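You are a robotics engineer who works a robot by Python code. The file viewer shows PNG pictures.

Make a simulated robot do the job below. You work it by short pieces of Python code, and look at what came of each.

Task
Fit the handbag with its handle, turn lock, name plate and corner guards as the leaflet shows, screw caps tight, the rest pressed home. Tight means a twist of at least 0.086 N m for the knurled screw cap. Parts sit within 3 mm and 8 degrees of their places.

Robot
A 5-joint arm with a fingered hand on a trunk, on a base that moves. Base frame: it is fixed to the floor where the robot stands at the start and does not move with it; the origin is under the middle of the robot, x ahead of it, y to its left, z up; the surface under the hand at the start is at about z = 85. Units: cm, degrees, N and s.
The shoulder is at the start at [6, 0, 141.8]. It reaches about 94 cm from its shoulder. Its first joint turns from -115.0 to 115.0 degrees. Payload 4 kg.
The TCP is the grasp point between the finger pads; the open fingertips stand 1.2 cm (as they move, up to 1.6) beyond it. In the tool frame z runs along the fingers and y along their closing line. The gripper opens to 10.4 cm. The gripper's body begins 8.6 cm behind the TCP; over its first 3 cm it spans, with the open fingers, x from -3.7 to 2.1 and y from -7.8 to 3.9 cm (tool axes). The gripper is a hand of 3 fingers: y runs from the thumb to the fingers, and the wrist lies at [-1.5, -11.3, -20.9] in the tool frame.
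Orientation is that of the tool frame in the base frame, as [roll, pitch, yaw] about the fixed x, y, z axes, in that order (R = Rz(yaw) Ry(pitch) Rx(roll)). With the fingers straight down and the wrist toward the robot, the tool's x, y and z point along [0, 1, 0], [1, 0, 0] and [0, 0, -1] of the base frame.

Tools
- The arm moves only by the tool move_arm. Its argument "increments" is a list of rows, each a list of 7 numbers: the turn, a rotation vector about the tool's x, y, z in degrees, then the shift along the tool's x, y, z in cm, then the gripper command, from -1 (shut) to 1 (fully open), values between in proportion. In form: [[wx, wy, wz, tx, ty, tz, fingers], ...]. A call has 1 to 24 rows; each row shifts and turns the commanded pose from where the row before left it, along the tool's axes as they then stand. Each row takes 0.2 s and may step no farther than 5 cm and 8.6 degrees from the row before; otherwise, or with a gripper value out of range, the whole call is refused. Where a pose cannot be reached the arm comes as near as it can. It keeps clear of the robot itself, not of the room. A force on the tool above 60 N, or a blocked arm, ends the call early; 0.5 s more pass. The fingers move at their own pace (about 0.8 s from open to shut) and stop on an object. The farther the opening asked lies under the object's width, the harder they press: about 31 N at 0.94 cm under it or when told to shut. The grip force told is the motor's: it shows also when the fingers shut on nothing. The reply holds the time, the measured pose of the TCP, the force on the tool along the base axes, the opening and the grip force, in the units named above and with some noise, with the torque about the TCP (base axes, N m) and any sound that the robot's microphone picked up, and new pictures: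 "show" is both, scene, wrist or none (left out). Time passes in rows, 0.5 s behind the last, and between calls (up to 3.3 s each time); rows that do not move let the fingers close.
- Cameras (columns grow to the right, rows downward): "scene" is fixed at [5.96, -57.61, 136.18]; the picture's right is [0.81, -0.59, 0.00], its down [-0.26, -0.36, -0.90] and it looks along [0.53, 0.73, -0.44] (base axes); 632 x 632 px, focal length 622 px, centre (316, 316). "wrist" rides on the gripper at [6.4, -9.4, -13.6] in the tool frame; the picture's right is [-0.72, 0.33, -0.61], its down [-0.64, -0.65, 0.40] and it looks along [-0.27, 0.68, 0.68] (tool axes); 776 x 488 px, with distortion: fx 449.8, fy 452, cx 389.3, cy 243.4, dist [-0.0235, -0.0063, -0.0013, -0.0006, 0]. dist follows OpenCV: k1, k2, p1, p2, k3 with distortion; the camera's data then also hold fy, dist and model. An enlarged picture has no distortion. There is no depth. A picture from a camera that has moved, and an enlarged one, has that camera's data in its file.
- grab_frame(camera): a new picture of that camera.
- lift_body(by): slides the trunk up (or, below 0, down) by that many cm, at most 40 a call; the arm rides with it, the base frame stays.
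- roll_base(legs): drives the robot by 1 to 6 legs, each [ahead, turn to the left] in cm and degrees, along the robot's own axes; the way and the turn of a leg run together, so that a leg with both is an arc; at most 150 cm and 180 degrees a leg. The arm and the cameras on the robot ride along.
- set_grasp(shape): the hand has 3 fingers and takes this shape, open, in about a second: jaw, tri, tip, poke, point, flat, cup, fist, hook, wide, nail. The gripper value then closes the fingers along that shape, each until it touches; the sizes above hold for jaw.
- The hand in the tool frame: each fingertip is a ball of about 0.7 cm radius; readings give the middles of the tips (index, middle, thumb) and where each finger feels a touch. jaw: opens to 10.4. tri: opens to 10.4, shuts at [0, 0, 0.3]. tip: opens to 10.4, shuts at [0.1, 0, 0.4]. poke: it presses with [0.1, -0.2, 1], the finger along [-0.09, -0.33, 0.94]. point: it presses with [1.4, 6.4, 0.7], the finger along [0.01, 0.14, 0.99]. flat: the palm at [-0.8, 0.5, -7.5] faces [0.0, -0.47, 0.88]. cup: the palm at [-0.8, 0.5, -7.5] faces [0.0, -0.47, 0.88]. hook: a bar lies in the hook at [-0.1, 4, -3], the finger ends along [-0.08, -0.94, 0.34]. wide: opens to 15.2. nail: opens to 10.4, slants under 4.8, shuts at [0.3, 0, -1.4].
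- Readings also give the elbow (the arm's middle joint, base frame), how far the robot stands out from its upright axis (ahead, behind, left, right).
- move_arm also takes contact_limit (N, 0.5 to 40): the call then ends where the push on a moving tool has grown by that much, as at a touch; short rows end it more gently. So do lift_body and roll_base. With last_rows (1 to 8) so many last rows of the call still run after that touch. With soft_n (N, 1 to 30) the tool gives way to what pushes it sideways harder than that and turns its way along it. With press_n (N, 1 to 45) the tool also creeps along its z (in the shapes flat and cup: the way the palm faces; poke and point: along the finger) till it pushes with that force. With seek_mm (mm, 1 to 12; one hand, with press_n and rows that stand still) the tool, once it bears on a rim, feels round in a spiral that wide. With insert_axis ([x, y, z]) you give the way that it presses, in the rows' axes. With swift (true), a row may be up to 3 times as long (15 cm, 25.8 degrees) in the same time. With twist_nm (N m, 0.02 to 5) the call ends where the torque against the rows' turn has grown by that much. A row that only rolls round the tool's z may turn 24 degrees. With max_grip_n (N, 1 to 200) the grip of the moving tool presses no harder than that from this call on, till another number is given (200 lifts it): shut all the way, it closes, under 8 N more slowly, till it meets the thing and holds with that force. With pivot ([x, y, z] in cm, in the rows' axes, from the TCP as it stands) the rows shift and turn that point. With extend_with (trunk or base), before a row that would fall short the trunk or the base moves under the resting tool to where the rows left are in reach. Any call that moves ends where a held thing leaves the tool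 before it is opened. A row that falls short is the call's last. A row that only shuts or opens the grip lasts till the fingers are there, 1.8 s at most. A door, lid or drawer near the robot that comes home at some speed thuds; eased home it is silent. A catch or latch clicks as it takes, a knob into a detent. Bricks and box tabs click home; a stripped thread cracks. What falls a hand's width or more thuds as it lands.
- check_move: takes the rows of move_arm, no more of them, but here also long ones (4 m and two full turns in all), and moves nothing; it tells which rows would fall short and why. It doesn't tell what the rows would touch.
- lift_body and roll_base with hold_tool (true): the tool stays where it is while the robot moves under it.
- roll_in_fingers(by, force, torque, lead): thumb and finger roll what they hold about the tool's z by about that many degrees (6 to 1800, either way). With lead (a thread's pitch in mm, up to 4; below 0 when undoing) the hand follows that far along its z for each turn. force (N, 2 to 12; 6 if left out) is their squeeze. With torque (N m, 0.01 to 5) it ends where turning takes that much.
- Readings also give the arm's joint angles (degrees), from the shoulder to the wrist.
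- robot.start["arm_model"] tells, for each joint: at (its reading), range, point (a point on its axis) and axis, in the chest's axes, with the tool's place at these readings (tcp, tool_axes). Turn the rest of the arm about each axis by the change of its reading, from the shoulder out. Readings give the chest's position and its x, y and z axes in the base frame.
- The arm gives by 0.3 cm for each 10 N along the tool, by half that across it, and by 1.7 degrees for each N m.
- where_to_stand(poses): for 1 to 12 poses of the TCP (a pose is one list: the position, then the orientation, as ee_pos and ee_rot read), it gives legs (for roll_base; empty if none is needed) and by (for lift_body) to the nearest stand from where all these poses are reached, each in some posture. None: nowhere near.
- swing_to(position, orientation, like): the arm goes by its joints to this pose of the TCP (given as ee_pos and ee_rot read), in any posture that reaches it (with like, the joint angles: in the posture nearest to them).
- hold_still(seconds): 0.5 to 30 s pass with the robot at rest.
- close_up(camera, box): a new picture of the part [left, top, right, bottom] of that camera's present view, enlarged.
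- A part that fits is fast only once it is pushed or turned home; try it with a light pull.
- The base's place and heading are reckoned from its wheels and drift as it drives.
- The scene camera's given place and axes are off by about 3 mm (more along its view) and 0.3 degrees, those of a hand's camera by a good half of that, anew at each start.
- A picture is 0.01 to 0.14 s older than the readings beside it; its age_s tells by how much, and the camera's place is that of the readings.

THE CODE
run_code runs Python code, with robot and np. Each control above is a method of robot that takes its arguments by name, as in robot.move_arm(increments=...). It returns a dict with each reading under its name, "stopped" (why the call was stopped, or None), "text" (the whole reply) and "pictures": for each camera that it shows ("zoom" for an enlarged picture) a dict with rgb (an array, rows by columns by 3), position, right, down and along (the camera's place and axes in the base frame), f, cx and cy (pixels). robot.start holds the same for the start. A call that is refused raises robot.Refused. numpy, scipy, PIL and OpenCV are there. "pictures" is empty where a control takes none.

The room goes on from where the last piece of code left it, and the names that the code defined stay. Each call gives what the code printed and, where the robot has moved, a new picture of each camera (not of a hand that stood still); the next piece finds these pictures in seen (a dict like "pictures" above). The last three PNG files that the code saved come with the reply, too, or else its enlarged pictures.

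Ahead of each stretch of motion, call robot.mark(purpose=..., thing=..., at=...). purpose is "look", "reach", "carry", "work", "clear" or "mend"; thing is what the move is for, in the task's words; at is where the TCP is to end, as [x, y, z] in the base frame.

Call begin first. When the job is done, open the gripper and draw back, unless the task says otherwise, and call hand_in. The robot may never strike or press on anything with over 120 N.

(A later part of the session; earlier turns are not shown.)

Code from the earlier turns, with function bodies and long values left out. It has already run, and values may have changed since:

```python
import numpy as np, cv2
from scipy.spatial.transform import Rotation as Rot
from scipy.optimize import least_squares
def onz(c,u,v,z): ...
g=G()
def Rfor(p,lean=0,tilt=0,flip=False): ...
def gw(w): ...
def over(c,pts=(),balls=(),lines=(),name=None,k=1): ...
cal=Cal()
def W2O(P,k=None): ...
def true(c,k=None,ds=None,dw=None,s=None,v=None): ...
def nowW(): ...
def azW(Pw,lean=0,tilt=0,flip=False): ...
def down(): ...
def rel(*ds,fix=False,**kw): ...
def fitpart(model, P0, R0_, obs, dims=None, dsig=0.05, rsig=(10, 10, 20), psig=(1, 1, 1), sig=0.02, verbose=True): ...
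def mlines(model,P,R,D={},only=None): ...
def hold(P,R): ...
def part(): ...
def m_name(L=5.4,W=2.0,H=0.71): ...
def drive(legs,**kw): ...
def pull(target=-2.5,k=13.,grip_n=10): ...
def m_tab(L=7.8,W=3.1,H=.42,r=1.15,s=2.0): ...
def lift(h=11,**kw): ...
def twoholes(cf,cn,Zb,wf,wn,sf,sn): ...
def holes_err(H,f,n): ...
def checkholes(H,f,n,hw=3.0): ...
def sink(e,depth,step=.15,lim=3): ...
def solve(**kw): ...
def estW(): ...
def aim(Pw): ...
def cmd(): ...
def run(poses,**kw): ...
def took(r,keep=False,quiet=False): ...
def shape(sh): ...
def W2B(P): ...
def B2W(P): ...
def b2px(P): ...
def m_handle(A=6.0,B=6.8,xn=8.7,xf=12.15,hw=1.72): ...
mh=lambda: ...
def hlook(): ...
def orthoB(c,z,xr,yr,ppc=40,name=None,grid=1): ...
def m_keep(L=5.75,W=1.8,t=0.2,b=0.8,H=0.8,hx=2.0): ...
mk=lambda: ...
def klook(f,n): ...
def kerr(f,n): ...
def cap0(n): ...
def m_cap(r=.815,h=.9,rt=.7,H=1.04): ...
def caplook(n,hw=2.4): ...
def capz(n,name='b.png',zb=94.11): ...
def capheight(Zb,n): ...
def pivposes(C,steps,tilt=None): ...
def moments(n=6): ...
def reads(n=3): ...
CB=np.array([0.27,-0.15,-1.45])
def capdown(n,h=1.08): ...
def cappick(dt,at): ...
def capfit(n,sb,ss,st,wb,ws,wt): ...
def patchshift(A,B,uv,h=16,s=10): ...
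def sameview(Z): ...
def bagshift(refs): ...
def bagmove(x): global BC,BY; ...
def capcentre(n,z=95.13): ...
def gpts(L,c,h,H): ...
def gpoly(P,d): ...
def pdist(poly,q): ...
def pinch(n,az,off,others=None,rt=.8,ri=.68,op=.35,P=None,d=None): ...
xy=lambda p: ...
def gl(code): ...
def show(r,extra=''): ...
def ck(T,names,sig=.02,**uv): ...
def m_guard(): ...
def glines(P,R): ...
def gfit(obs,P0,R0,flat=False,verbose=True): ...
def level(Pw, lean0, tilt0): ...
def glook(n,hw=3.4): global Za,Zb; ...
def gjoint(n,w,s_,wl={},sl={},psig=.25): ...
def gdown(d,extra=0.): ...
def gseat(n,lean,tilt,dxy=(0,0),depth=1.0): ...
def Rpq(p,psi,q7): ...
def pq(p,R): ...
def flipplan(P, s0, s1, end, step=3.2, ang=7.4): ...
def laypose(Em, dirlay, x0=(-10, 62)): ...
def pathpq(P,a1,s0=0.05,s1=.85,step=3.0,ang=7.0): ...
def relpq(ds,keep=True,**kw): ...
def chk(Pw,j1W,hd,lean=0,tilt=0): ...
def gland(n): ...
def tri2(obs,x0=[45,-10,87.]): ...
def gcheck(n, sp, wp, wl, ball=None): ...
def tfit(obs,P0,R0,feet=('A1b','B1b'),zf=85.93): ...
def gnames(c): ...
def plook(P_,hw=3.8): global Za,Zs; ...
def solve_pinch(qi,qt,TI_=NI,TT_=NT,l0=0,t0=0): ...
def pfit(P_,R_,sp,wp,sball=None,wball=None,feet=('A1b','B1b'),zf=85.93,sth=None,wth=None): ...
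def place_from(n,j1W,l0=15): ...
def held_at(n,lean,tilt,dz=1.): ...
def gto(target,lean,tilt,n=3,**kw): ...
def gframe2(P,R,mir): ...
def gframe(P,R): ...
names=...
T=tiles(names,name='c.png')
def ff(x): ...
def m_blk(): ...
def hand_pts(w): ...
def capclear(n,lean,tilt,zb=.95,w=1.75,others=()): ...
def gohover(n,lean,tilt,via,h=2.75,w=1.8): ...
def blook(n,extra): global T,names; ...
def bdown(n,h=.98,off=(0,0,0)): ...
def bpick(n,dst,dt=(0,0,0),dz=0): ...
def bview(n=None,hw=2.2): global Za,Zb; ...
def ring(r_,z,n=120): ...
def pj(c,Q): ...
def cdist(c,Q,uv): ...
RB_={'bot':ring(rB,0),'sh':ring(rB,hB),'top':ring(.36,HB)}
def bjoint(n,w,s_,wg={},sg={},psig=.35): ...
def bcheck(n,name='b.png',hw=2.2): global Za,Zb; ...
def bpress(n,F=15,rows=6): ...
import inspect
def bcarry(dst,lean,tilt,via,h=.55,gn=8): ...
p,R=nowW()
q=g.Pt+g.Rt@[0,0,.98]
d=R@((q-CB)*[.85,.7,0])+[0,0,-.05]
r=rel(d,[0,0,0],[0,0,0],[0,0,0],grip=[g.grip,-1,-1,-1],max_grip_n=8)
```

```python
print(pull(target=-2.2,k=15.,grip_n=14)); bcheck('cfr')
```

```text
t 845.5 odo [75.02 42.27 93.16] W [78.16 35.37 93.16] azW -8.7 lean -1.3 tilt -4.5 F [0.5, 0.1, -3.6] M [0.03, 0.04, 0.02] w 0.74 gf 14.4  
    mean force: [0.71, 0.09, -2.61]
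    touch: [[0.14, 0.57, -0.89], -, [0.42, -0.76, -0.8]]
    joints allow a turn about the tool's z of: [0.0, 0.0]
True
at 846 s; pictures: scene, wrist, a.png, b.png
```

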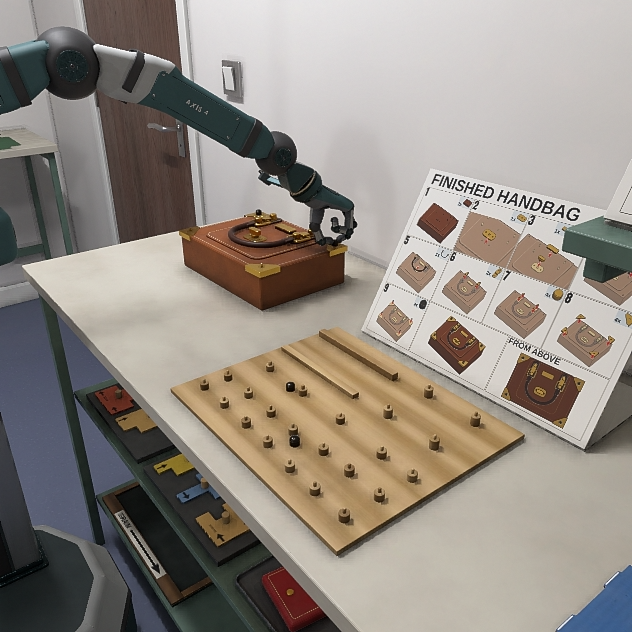

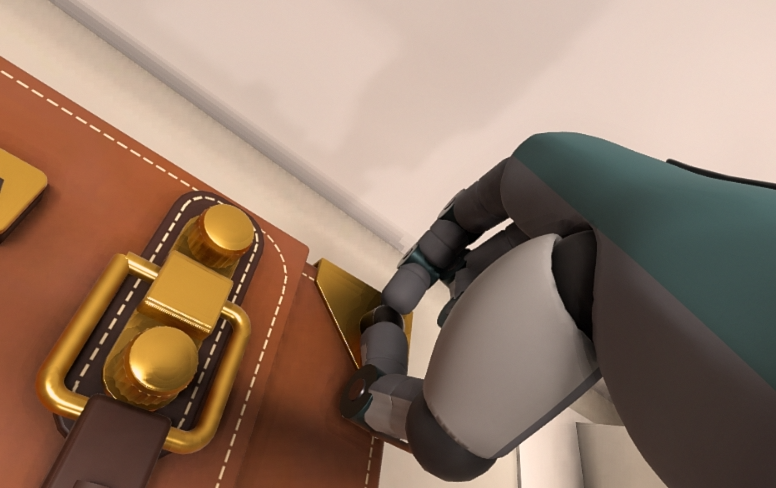

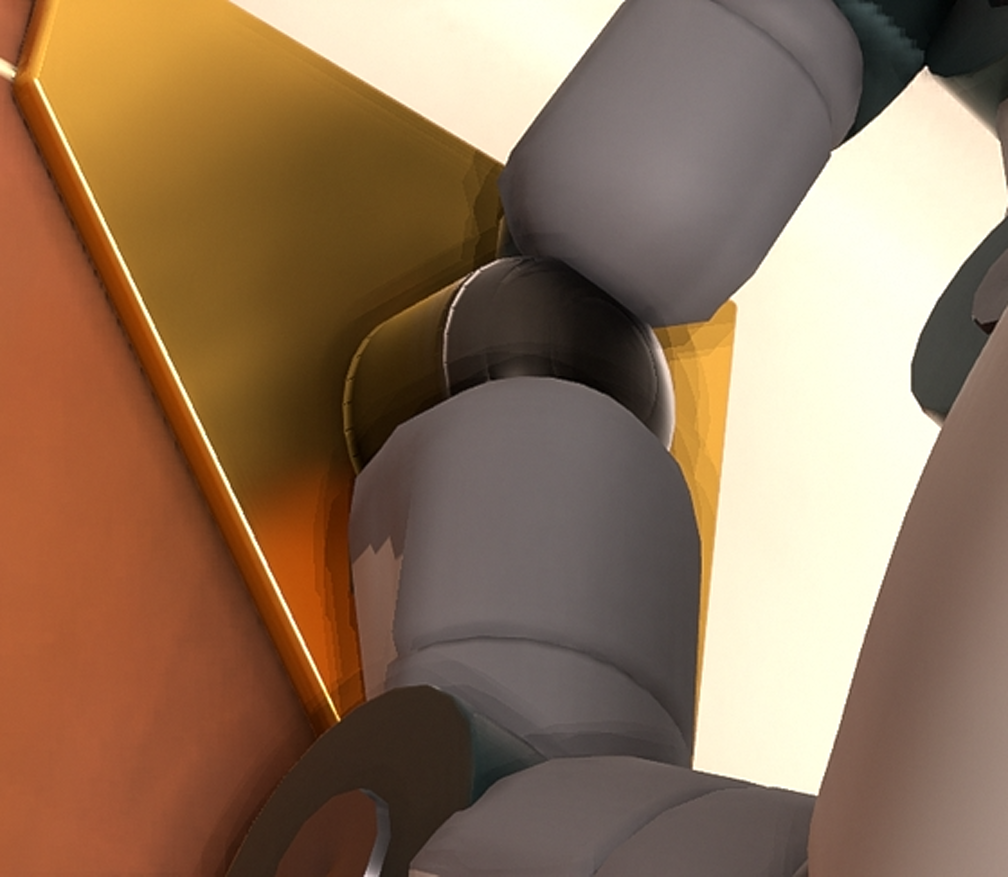

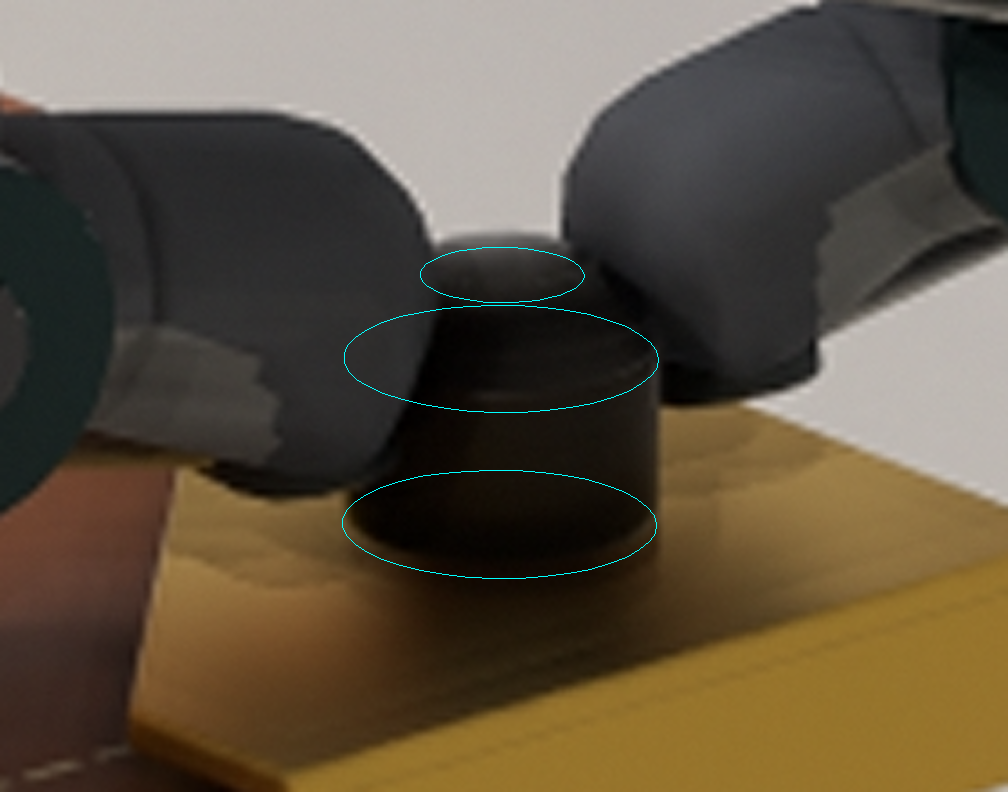

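```python
for l in (-22,-19,-16,-13,-10,0,10,16,22):
    for t in (-6,-2,2): capclear('b1',l,t,others=['b3'])
print()
for l in (-25,-20,-10,0,10,14,17,20,23):
    for t in (-6,-2,2): capclear('b3',l,t)
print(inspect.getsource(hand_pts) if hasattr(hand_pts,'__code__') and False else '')
for q,r_ in hand_pts(1.75): print(np.round(q,2),r_)
```

```text
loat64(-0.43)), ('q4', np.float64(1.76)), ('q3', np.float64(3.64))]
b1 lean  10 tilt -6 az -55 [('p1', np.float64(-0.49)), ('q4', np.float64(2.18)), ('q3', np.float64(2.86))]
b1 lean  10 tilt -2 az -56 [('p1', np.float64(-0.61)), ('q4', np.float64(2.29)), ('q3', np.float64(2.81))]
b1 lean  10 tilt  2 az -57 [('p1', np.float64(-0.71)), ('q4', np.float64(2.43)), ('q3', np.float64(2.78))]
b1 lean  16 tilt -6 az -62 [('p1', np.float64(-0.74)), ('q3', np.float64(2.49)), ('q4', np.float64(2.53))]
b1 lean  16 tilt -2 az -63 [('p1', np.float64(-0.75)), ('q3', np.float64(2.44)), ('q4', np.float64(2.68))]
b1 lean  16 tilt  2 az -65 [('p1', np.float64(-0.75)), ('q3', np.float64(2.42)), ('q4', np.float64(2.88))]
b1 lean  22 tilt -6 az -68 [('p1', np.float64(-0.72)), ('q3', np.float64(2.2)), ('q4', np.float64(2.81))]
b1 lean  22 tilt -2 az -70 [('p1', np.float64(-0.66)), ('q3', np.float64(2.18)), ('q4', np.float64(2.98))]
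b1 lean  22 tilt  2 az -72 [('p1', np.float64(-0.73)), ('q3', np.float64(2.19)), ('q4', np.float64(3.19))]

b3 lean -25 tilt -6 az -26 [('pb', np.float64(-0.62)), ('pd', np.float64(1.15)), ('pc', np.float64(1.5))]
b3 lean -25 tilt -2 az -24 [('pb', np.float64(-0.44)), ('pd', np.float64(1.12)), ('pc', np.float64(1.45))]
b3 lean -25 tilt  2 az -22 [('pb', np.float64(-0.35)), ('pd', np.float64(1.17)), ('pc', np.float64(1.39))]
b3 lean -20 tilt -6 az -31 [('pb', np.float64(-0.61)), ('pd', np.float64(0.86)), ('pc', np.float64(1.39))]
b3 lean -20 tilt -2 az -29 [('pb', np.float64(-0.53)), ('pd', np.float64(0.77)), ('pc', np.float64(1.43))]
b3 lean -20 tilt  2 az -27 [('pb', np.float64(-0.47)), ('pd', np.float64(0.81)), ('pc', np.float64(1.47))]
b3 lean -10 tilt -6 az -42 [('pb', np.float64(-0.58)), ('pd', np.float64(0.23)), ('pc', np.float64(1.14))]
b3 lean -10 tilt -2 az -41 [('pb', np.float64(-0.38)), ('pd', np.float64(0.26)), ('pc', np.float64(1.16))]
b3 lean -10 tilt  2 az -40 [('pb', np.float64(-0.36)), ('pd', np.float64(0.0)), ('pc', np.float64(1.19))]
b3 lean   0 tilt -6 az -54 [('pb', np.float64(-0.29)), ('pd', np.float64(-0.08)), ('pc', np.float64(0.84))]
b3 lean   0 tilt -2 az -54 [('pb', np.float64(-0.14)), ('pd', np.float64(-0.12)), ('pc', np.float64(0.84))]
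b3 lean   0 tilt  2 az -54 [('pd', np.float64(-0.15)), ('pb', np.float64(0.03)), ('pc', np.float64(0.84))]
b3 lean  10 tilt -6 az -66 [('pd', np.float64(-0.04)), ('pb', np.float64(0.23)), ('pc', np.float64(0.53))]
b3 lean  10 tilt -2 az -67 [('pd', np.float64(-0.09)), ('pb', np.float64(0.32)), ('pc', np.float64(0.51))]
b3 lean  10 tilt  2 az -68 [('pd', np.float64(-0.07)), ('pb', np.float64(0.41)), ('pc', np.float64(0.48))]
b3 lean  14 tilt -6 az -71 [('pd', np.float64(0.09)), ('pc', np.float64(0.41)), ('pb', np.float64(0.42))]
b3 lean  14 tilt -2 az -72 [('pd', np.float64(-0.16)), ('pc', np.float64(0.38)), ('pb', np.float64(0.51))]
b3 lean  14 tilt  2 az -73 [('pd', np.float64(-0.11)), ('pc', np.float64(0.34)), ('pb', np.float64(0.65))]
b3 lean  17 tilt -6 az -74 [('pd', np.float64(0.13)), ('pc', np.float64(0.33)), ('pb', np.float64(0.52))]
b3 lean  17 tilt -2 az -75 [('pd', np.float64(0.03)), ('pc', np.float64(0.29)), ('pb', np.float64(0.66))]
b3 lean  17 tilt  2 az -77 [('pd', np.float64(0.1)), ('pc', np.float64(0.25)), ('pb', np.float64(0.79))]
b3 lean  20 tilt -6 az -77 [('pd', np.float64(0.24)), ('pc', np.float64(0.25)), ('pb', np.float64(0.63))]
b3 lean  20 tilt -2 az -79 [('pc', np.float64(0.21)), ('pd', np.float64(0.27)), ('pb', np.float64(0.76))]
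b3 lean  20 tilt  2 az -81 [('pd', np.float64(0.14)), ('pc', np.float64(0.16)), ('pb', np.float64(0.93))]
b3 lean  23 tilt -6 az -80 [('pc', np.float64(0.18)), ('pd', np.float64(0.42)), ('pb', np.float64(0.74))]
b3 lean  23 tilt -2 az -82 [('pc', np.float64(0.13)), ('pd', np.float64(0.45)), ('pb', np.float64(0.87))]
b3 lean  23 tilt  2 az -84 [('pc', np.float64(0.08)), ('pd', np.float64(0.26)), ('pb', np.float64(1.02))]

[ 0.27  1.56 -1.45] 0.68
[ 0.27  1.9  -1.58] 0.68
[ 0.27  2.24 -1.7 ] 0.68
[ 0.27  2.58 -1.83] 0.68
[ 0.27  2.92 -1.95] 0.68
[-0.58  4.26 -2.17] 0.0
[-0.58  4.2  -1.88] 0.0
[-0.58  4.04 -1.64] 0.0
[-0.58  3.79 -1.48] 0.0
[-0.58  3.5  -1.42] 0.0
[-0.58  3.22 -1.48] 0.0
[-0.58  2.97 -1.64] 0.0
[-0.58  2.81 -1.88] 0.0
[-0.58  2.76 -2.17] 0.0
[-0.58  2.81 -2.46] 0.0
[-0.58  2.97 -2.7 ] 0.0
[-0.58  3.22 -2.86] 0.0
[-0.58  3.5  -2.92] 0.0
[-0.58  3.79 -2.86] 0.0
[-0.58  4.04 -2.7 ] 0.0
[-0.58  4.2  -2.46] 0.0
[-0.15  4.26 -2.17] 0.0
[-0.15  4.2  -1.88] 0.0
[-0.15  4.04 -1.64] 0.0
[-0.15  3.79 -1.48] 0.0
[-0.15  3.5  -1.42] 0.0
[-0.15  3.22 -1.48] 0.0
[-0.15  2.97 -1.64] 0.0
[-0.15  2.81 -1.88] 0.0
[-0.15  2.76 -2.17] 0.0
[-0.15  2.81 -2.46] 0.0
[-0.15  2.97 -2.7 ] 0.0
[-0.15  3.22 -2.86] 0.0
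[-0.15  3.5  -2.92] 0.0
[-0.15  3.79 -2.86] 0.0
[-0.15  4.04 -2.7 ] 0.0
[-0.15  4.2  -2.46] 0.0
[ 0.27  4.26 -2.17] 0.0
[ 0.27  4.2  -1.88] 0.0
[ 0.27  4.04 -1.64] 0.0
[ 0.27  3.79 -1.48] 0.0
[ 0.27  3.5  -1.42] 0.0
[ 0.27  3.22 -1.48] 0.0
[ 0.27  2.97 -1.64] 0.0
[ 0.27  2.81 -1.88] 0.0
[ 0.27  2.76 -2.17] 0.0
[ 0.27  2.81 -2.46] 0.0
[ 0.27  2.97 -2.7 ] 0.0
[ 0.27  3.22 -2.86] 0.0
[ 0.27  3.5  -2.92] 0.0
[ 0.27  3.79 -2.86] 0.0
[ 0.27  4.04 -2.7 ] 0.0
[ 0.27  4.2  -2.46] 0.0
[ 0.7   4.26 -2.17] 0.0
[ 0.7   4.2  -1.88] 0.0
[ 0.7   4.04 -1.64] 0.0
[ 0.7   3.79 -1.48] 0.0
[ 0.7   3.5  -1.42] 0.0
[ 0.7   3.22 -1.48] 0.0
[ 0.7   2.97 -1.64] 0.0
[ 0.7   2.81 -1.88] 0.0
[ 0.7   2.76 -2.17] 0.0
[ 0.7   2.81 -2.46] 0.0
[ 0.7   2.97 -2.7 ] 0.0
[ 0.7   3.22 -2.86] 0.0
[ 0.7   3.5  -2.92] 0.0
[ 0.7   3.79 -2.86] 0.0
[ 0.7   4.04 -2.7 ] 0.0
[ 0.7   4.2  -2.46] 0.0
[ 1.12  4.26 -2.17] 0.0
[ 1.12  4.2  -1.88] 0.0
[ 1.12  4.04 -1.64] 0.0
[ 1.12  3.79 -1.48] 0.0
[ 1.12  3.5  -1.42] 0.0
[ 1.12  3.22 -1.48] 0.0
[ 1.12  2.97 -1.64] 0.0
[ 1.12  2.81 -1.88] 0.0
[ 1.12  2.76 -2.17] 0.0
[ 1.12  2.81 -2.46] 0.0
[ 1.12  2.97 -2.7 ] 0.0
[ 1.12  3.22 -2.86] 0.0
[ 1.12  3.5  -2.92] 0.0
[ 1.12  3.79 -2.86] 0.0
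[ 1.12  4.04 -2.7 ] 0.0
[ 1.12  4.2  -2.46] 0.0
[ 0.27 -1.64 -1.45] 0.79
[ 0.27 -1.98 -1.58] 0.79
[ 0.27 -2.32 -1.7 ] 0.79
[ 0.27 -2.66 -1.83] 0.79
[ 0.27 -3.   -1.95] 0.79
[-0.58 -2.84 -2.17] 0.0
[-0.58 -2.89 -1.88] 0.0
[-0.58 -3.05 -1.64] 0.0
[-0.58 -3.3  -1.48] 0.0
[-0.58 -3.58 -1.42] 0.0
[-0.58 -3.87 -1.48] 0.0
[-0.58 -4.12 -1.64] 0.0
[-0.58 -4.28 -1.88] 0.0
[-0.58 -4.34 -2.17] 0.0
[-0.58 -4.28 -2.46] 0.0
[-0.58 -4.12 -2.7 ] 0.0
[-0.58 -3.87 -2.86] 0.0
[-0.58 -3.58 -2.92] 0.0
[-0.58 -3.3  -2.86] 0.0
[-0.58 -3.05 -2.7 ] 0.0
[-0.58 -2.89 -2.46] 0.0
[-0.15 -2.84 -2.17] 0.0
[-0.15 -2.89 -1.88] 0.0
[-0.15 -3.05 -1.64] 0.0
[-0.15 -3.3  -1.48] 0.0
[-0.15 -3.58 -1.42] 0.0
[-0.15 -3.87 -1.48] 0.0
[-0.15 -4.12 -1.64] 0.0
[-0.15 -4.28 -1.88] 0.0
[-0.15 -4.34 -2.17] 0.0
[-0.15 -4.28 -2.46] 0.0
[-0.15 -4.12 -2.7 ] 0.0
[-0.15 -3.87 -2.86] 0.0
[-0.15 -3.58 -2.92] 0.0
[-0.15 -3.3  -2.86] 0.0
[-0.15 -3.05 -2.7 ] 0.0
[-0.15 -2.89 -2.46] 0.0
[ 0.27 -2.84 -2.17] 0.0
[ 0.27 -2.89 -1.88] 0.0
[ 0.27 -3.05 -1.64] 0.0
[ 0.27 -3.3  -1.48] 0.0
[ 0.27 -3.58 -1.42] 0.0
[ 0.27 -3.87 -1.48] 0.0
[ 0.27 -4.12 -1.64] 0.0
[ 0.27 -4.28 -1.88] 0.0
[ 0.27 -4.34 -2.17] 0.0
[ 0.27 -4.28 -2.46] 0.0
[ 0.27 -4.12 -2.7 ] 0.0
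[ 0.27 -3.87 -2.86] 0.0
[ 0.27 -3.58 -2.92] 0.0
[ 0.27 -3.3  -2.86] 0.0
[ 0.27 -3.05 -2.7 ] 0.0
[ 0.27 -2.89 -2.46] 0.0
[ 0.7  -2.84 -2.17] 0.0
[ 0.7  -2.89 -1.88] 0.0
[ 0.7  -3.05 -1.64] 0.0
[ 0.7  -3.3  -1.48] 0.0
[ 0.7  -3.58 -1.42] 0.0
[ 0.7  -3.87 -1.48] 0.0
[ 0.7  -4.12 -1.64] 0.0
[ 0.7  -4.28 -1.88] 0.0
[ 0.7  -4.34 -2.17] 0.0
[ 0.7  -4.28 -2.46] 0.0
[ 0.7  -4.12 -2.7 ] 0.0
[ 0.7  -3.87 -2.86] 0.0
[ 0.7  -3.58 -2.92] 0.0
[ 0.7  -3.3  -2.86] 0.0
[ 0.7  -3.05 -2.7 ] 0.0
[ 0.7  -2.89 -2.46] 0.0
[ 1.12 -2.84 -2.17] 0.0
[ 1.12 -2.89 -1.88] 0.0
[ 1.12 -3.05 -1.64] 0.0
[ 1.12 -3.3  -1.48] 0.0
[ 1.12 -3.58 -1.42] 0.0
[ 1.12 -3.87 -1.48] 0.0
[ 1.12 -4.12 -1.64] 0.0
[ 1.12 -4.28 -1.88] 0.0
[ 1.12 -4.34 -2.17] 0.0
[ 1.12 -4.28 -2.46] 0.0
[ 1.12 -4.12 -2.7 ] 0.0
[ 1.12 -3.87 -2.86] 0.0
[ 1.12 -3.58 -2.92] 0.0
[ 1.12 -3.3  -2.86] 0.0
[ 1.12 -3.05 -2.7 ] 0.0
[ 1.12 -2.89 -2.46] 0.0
at 846 s; pictures: none, as the robot has not moved
```

```python
for l in (-21,-18,-15):
    for t in (-5,-2,1): capclear('b1',l,t,others=['b3'])
def rc(Pw,l,t):
    p=aim(np.array(Pw,float)); R=Rfor(p,l,t,False); e=Rot.from_matrix(R).as_euler('xyz',degrees=True)
    r=robot.where_to_stand(poses=[[float(v) for v in list(p)+list(e)]]); print(np.round(Pw,1),l,t,'az %.0f'%azW(Pw,l,t),r['text'][:120].replace('\n',' | '))
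rc(cap0('b1'),-18,-2); rc(cal.L['cnr_t'],-18,-4); rc(cal.L['cnl_t'],-18,-4); rc(cap0('b3'),21,-2); rc(cal.L['cnl_t'],21,-4); rc(cal.L['cnr_t'],21,-4)
```

```text
b1 lean -21 tilt -5 az -18 [('p1', np.float64(0.37)), ('q4', np.float64(1.39)), ('p2', np.float64(3.81))]
b1 lean -21 tilt -2 az -17 [('p1', np.float64(0.4)), ('q4', np.float64(1.45)), ('p2', np.float64(3.73))]
b1 lean -21 tilt  1 az -15 [('p1', np.float64(0.44)), ('q4', np.float64(1.48)), ('p2', np.float64(3.66))]
b1 lean -18 tilt -5 az -21 [('p1', np.float64(0.28)), ('q4', np.float64(1.4)), ('p2', np.float64(3.99))]
b1 lean -18 tilt -2 az -20 [('p1', np.float64(0.3)), ('q4', np.float64(1.47)), ('p2', np.float64(3.92))]
b1 lean -18 tilt  1 az -19 [('p1', np.float64(0.34)), ('q4', np.float64(1.53)), ('p2', np.float64(3.85))]
b1 lean -15 tilt -5 az -25 [('p1', np.float64(0.18)), ('q4', np.float64(1.4)), ('p2', np.float64(4.18))]
b1 lean -15 tilt -2 az -24 [('p1', np.float64(0.2)), ('q4', np.float64(1.47)), ('p2', np.float64(4.12))]
b1 lean -15 tilt  1 az -22 [('p1', np.float64(0.23)), ('q4', np.float64(1.57)), ('p2', np.float64(4.05))]
[47.8  6.9 85.9] -18 -2 az -20 legs: [] | by: 0.0
[60.1 34.4 94.1] -18 -4 az 8 legs: [] | by: 0.0
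[58.6 61.2 94.1] -18 -4 az 34 legs: [] | by: 0.0
[41.2 -3.9 85.9] 21 -2 az -80 legs: [] | by: 0.0
[58.6 61.2 94.1] 21 -4 az -13 legs: [] | by: 0.0
[60.1 34.4 94.1] 21 -4 az -39 legs: [] | by: 0.0
at 846 s; pictures: scene, wrist
```

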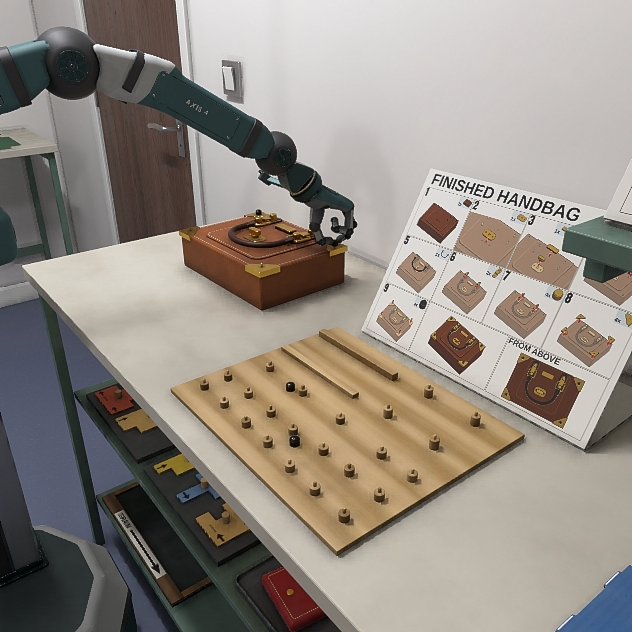

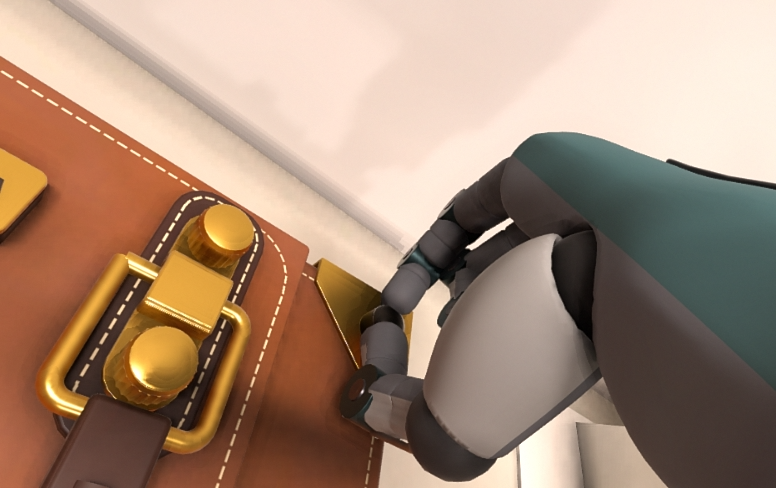

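```python
p=nowW()[0]
robot.mark(purpose='clear',thing='push-on cap',at=[float(v) for v in W2O(p+[0,0,3.5])])
r=rel([0,0,0],[0,0,0],grip=gw(1.8)); print(r['fingertips'],r.get('touch'))
r=gohover('b1',-18,-2,via=[(p+[0,0,3.8],g.lean,g.tilt),([66,27,98],-8,-2)],h=2.85)
print(r['joint angles'])
a,b=blook('b1',['p1','p2','p3','pa','pb','pc','q1','q2','q3','q4','q5','p_knob','pm']); print(names)
```

```text
t 846.7 odo [75.13 42.18 93.2 ] W [78.26 35.28 93.2 ] azW -8.7 lean -1.3 tilt -4.8 F [-0.1, -0.5, 0.1] M [0.02, 0.01, 0.0] w 1.82 gf 0.1  
    mean force: [-0.16, 0.48, -1.03]
    joints allow a turn about the tool's z of: [0.0, 0.0]
[[0.24, 1.65, -1.42], [-0.78, -0.33, -4.86], [0.31, -1.66, -1.48]] None
16
t 850.4 odo [47.17 10.58 87.13] W [47.67  6.21 87.13] azW -20.0 lean -18.0 tilt -2.0 F [-0.7, 0.2, -0.4] M [0.03, 0.0, 0.02] w 1.84 gf 0.1  
    joints allow a turn about the tool's z of: [0.0, 0.0]
[-48.1, 53.7, 0.0, 99.1, 0.0, -15.2, -27.2]
['p1', 'p3', 'q3', 'p_knob', 'pm']
at 850 s; pictures: scene, wrist, c.png, a.png, b.png
```

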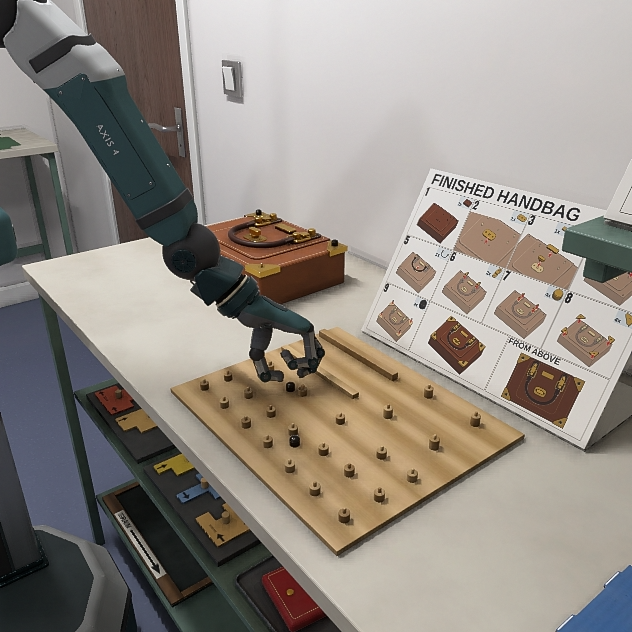

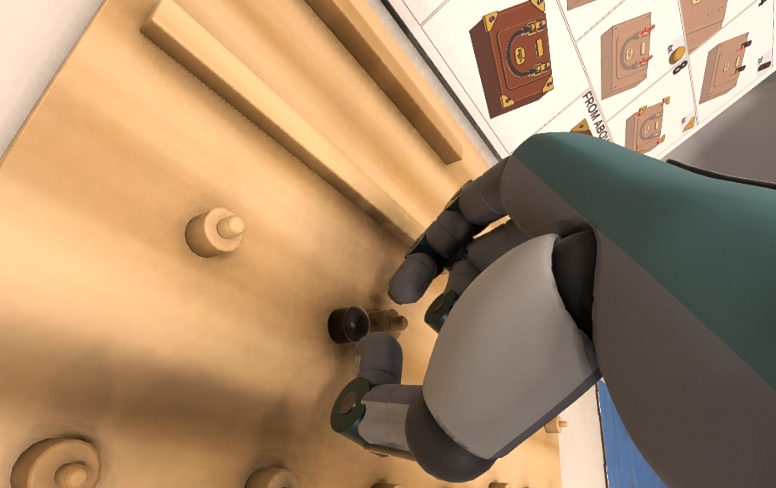

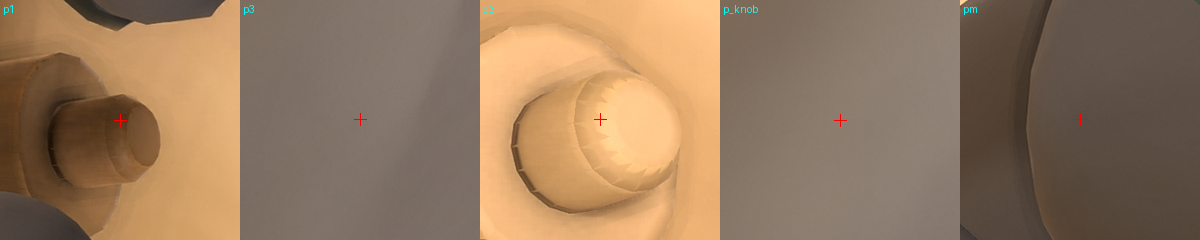

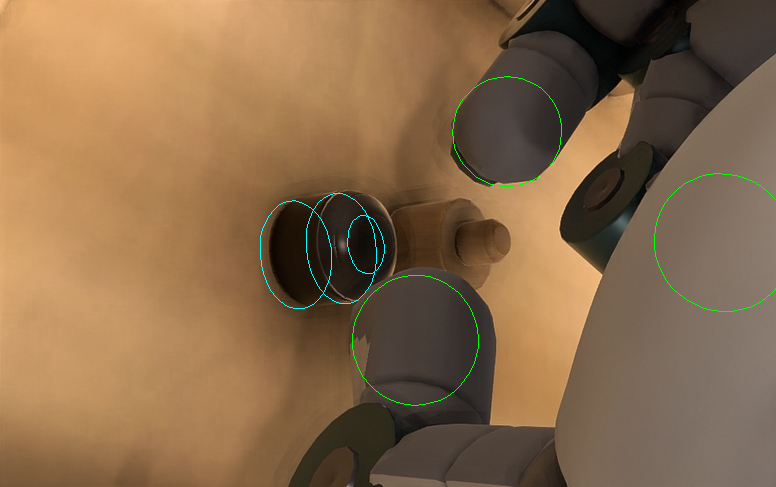

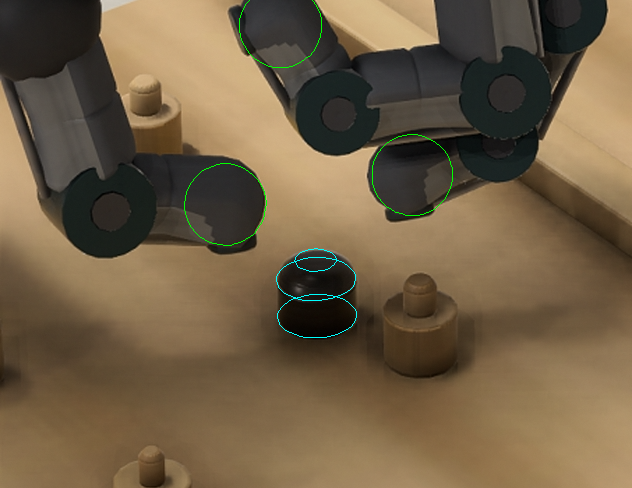

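```python
ck(T,names,p1=(144,137),q3=(640,124))
solve(only=cal.k)
print(nowW()[0], estW())
sc=true(seen['scene']) if False else None
print([k for k in cal.L if 'rail' in k or k.startswith('r')], {k:cal.L[k].round(1) for k in cal.L if k.startswith('r')})
a,b=blook('b1',['p1','q3'])
print(onz(true(b),(575,185),86.9) if True else '')
```

```text
rms cm 0.055 worst [(('cnr_t', 22, 'W'), [0.12, 0.03]), (('pi', 22, 'W'), [-0.07, -0.06]), (('q4', 22, 'W'), [0.08, 0.03])]
stand 22 [ 4.406 -0.21  -4.896] view [ 0.076  0.085  0.    -0.042 -0.001  0.067]
[47.735  6.266 87.081] [47.735  6.266 87.081]
['rail_b', 'rail_b2', 'rail_t3'] {'rail_b': array([53.7, -0.5, 85.9]), 'rail_b2': array([53.2, 17.4, 85.9]), 'rail_t3': array([54.4, 17.5, 86.6])}
Traceback (most recent call last):
  File "code408", line 7, in <module>
    print(onz(true(b),(575,185),86.9) if True else '')
          ~~~^^^^^^^^^^^^^^^^^^^^^^^^
TypeError: onz() missing 1 required positional argument: 'z'
at 850 s; pictures: c.png, a.png, b.png
```

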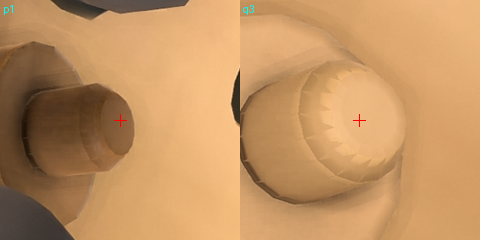

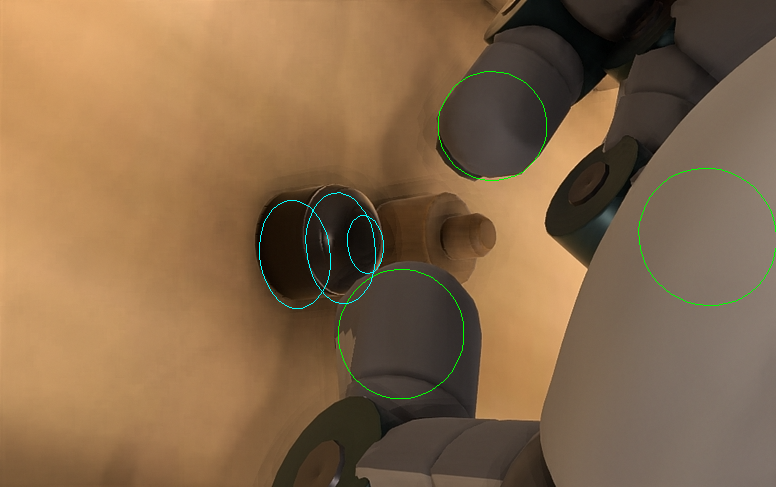

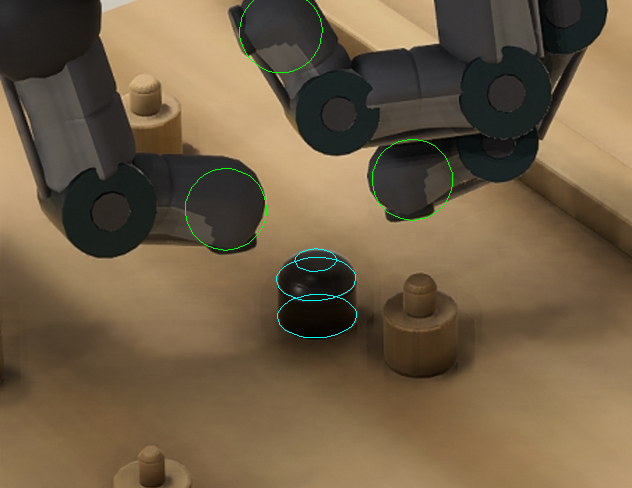

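```python
def bfix(n,a,b,w,s_):
    ca,cb=true(a),true(b); c0_=cap0(n)
    def ff(x):
        P=c0_+[x[0],x[1],0]; out=[]
        for cam,pts,wt in ((ca,w,1.),(cb,s_,.5)):
            sc=np.dot(P-cam['position'],cam['along'])/cam['f']/.02*wt
            for k,uv in pts.items(): out+=[v*sc for v in cdist(cam,RB_[k]+P,np.array(uv,float))]
        return np.r_[out,x/.3]
    so=least_squares(ff,[0,0]); print('shift',so.x.round(3),'rms',(np.sqrt(np.mean(so.fun**2))*.02).round(3))
    cal.L[n]=cal.L[n]+[so.x[0],so.x[1],0]; print(cap0(n))
    L=mlines(m_blk,cap0(n),np.eye(3)); over(ca,lines=L,name='a.png'); over(cb,lines=L,name='b.png')
bfix('b1',a,b,dict(bot=[(255,245),(262,212),(260,275),(275,297)],sh=[(303,232),(308,205),(330,185),(310,268),(330,292)]),dict(bot=[(277,318),(290,333),(317,339),(345,332),(357,315)]))
```

```text
shift [0.059 0.099] rms 0.021
[47.863  7.032 85.93 ]
at 850 s; pictures: a.png, b.png
```

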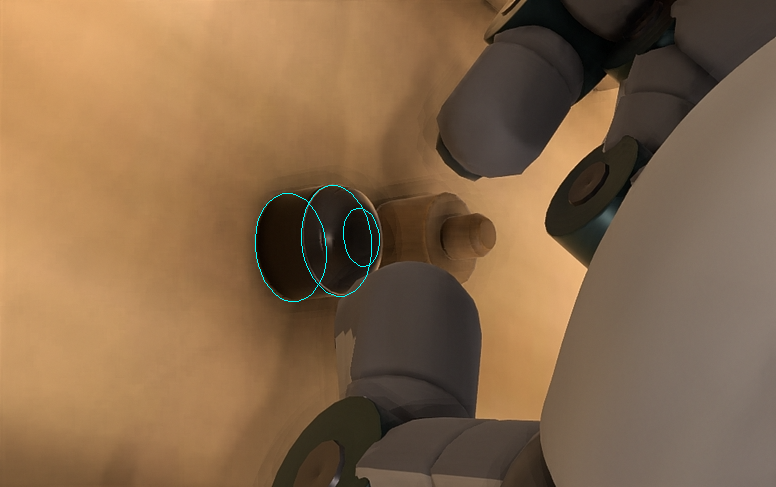

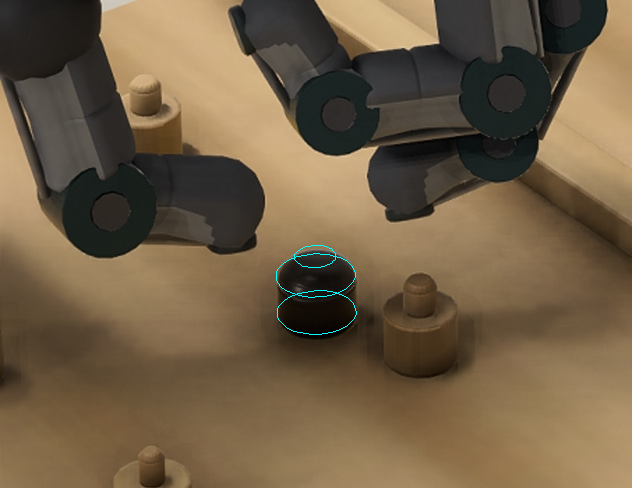

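```python
CC=np.array([.25,-.15,-1.0])
a,b=bdown('b1',h=.52,off=CC-CB)
p,R=nowW(); print(R.T@(cap0('b1')+[0,0,.52]-p), (p+R@CC)[2]-85.93)
```

```text
[ 0.111  0.19  -1.499]
t 851.8 odo [47.42 10.69 85.66] W [47.96  6.32 85.66] azW -20.0 lean -17.9 tilt -2.2 F [1.1, 0.1, -0.5] M [0.03, 0.02, 0.0] w 1.84 gf 0.0  
    joints allow a turn about the tool's z of: [0.0, 0.0]
None
[ 0.304 -0.162 -0.993] 0.5432422631560314
at 852 s; pictures: scene, wrist, a.png, b.png
```

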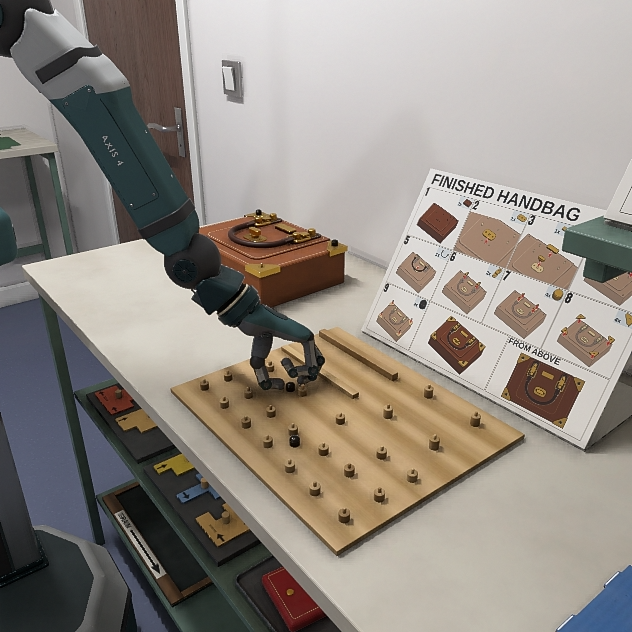

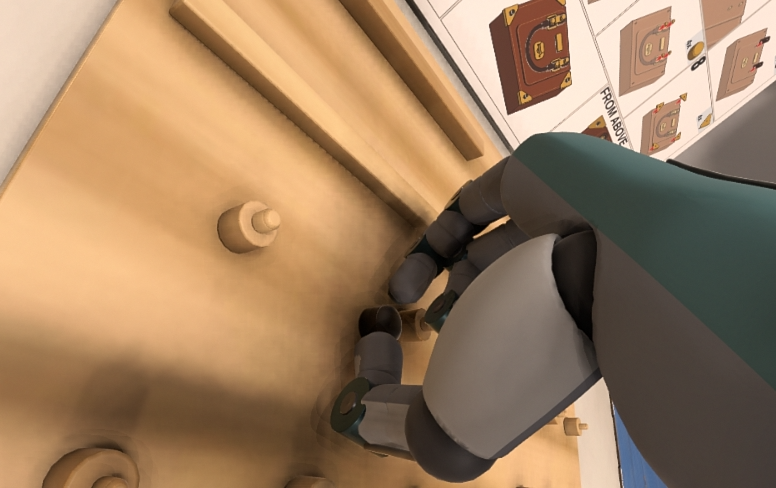

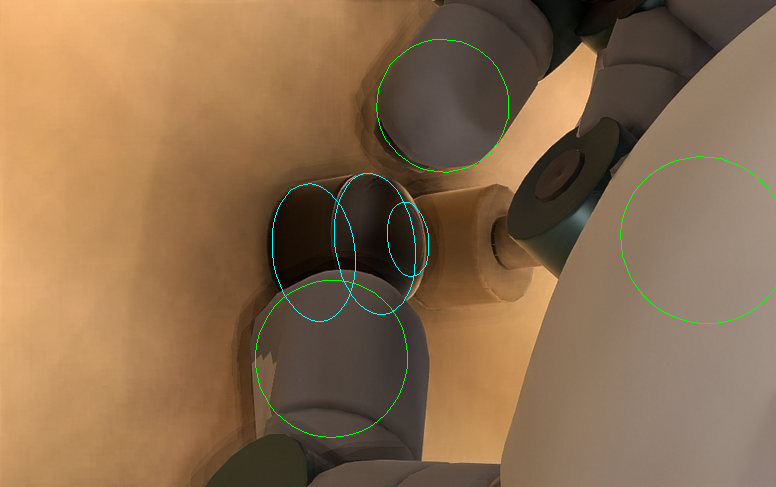

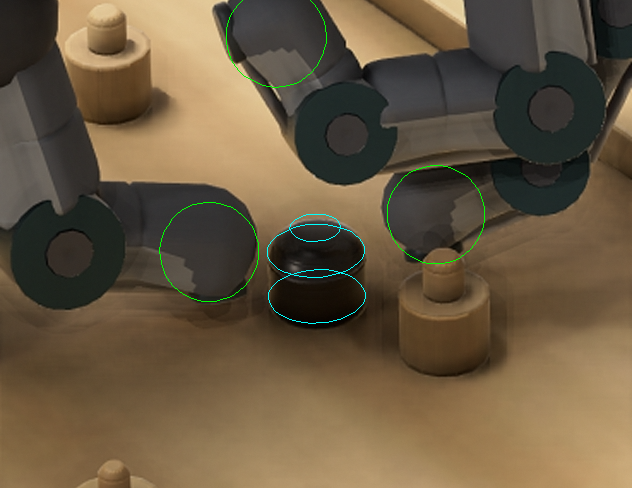

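```python
bpick('b1','cnr',dt=(.07,0,0),dz=-.03)
```

```text
t 853.3 odo [47.39 10.71 85.58] W [47.93  6.34 85.58] azW -19.9 lean -17.9 tilt -2.2 F [-0.3, 0.2, 0.0] M [-0.01, 0.01, -0.03] w 0.94 gf 3.2  
    mean force: [0.12, -0.29, 0.34]
    touch: [[0.12, 0.6, -0.99], -, [0.1, -0.91, -1.05]]
    joints allow a turn about the tool's z of: [0.0, 0.0]
[[0.27, 1.12, -1.42], [-0.89, -0.42, -5.24], [0.3, -1.4, -1.58]] [[0.12, 0.6, -0.99], None, [0.1, -0.91, -1.05]]
in hand [ 0.389 -0.175 -0.493] part rpy now [0. 0. 0.] tool az -19.9
t 854.6 odo [47.52 10.79 87.5 ] W [48.07  6.41 87.5 ] azW -19.9 lean -17.9 tilt -2.2 F [0.4, 0.6, 0.6] M [0.02, -0.01, -0.01] w 0.95 gf 2.6  
    touch: [[0.07, 0.6, -1.06], -, [0.05, -0.63, -1.32]]
    joints allow a turn about the tool's z of: [0.0, 0.0]
[[0.27, 1.12, -1.42], [-0.88, -0.24, -5.38], [0.31, -1.39, -1.5]] [[0.07, 0.6, -1.06], None, [0.05, -0.63, -1.32]]
at 855 s; pictures: scene, wrist, a.png, b.png
```

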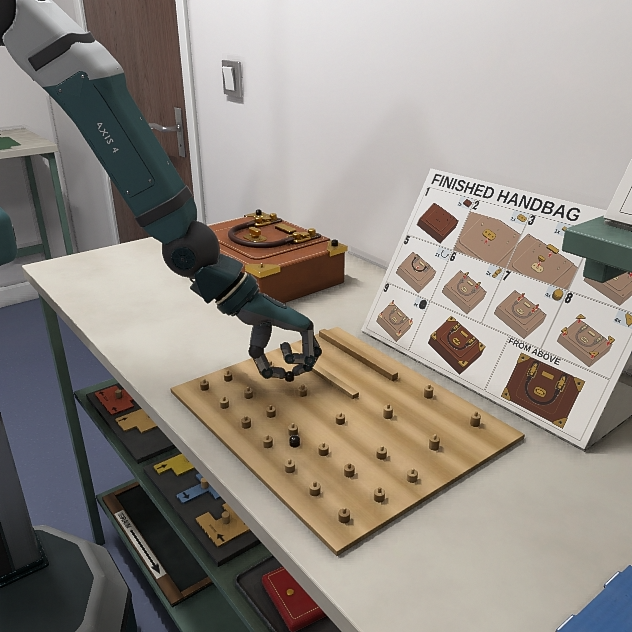

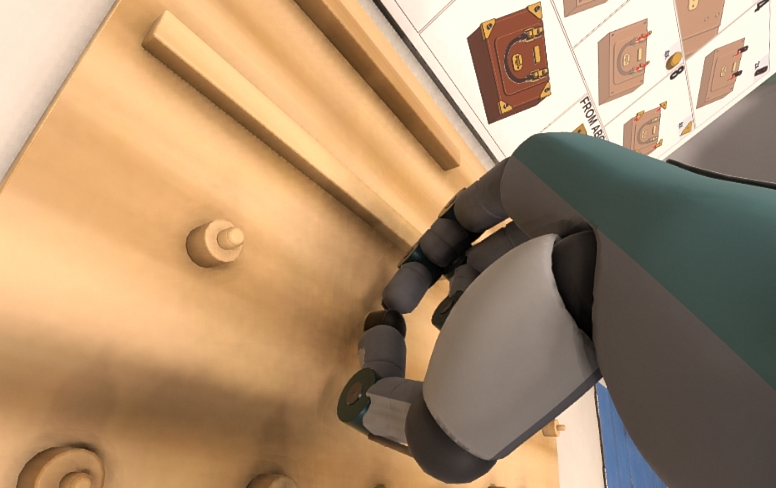

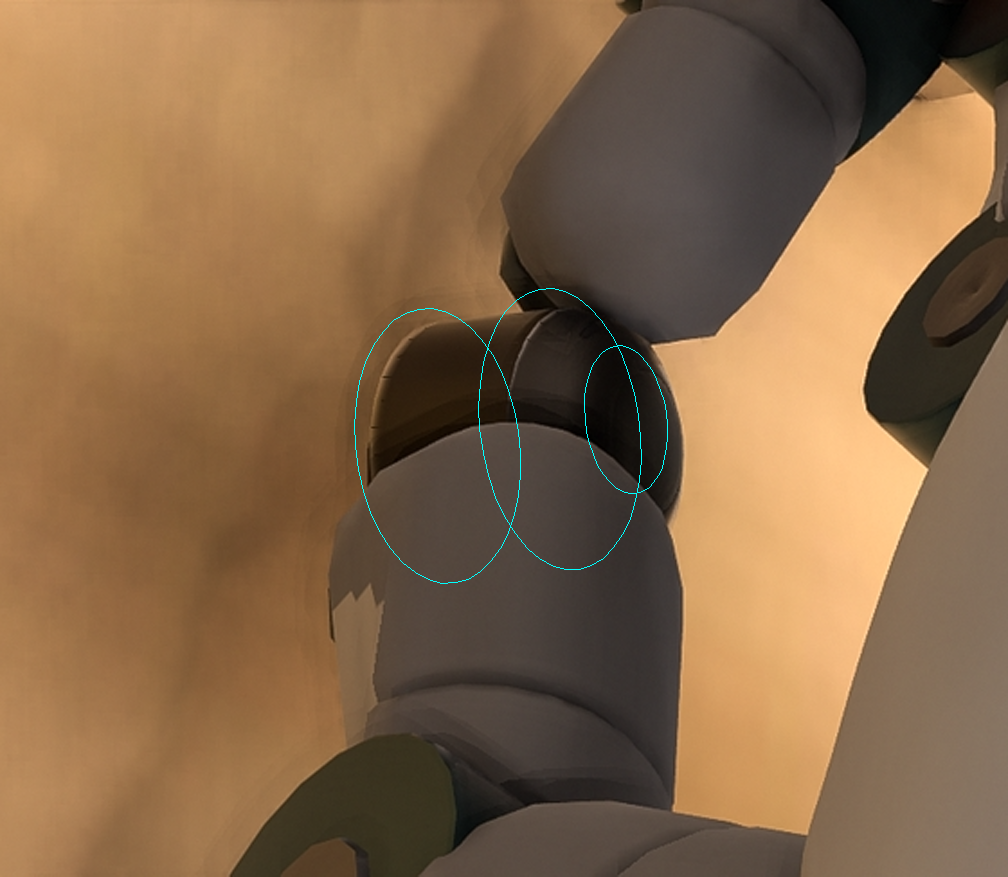

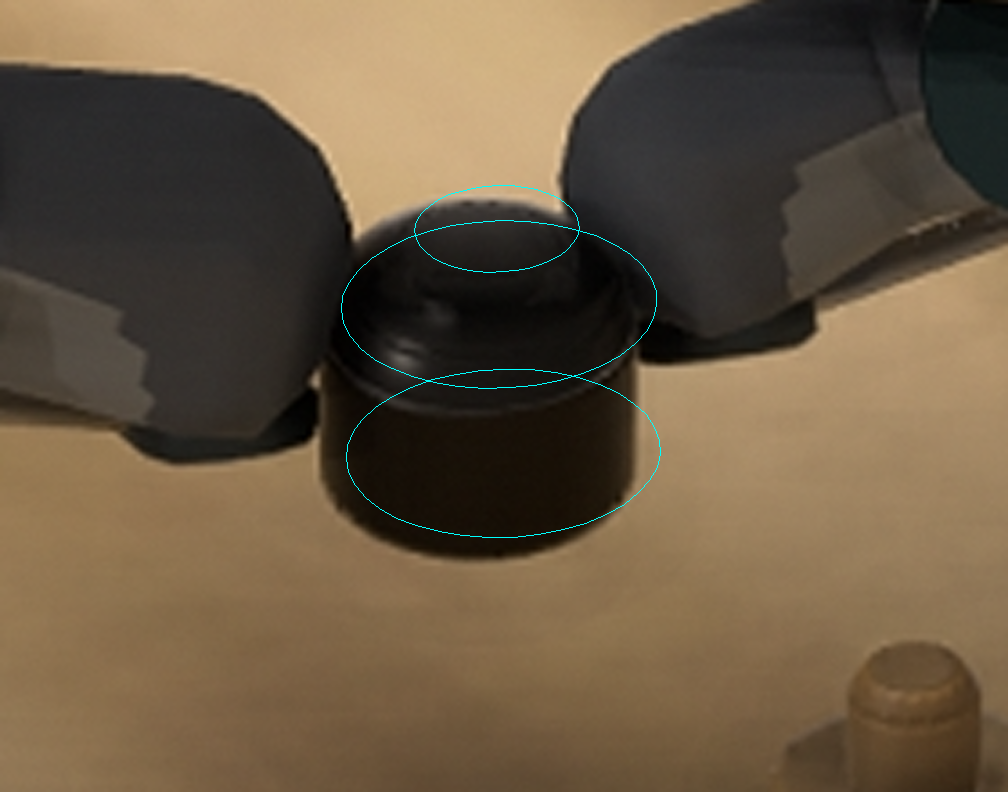

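```python
P,R,e=bjoint('cnr',dict(bot=[(372,450),(380,385),(395,350),(425,325)],sh=[(512,385),(522,345),(540,320),(560,310)]),
 dict(bot=[(321,470),(340,515),(400,550),(475,561),(550,550),(610,520),(636,470)],sh=[(330,350),(380,398),(470,413),(560,398),(630,350)]),psig=.08)
print(g.Pt+g.Rt@[0,0,.55], level(cal.L['cnr_t'],-18,-2))
```

```text
cap [47.747  6.997 87.745] axis tilt [-0.9 -3.6] rms 0.009 max 0.020 sd [0.05 0.07 0.05 1.08 0.97] hand off [-0.07  0.01 -0.04] in hand [ 0.32 -0.22 -0.53] guard [0. 0. 0.]
 to pin [12.363 27.446  6.318]
[ 0.114 -0.2   -1.037] (array([-21.655,  -2.544]), np.float64(32.46113917812763))
at 855 s; pictures: a.png, b.png
```

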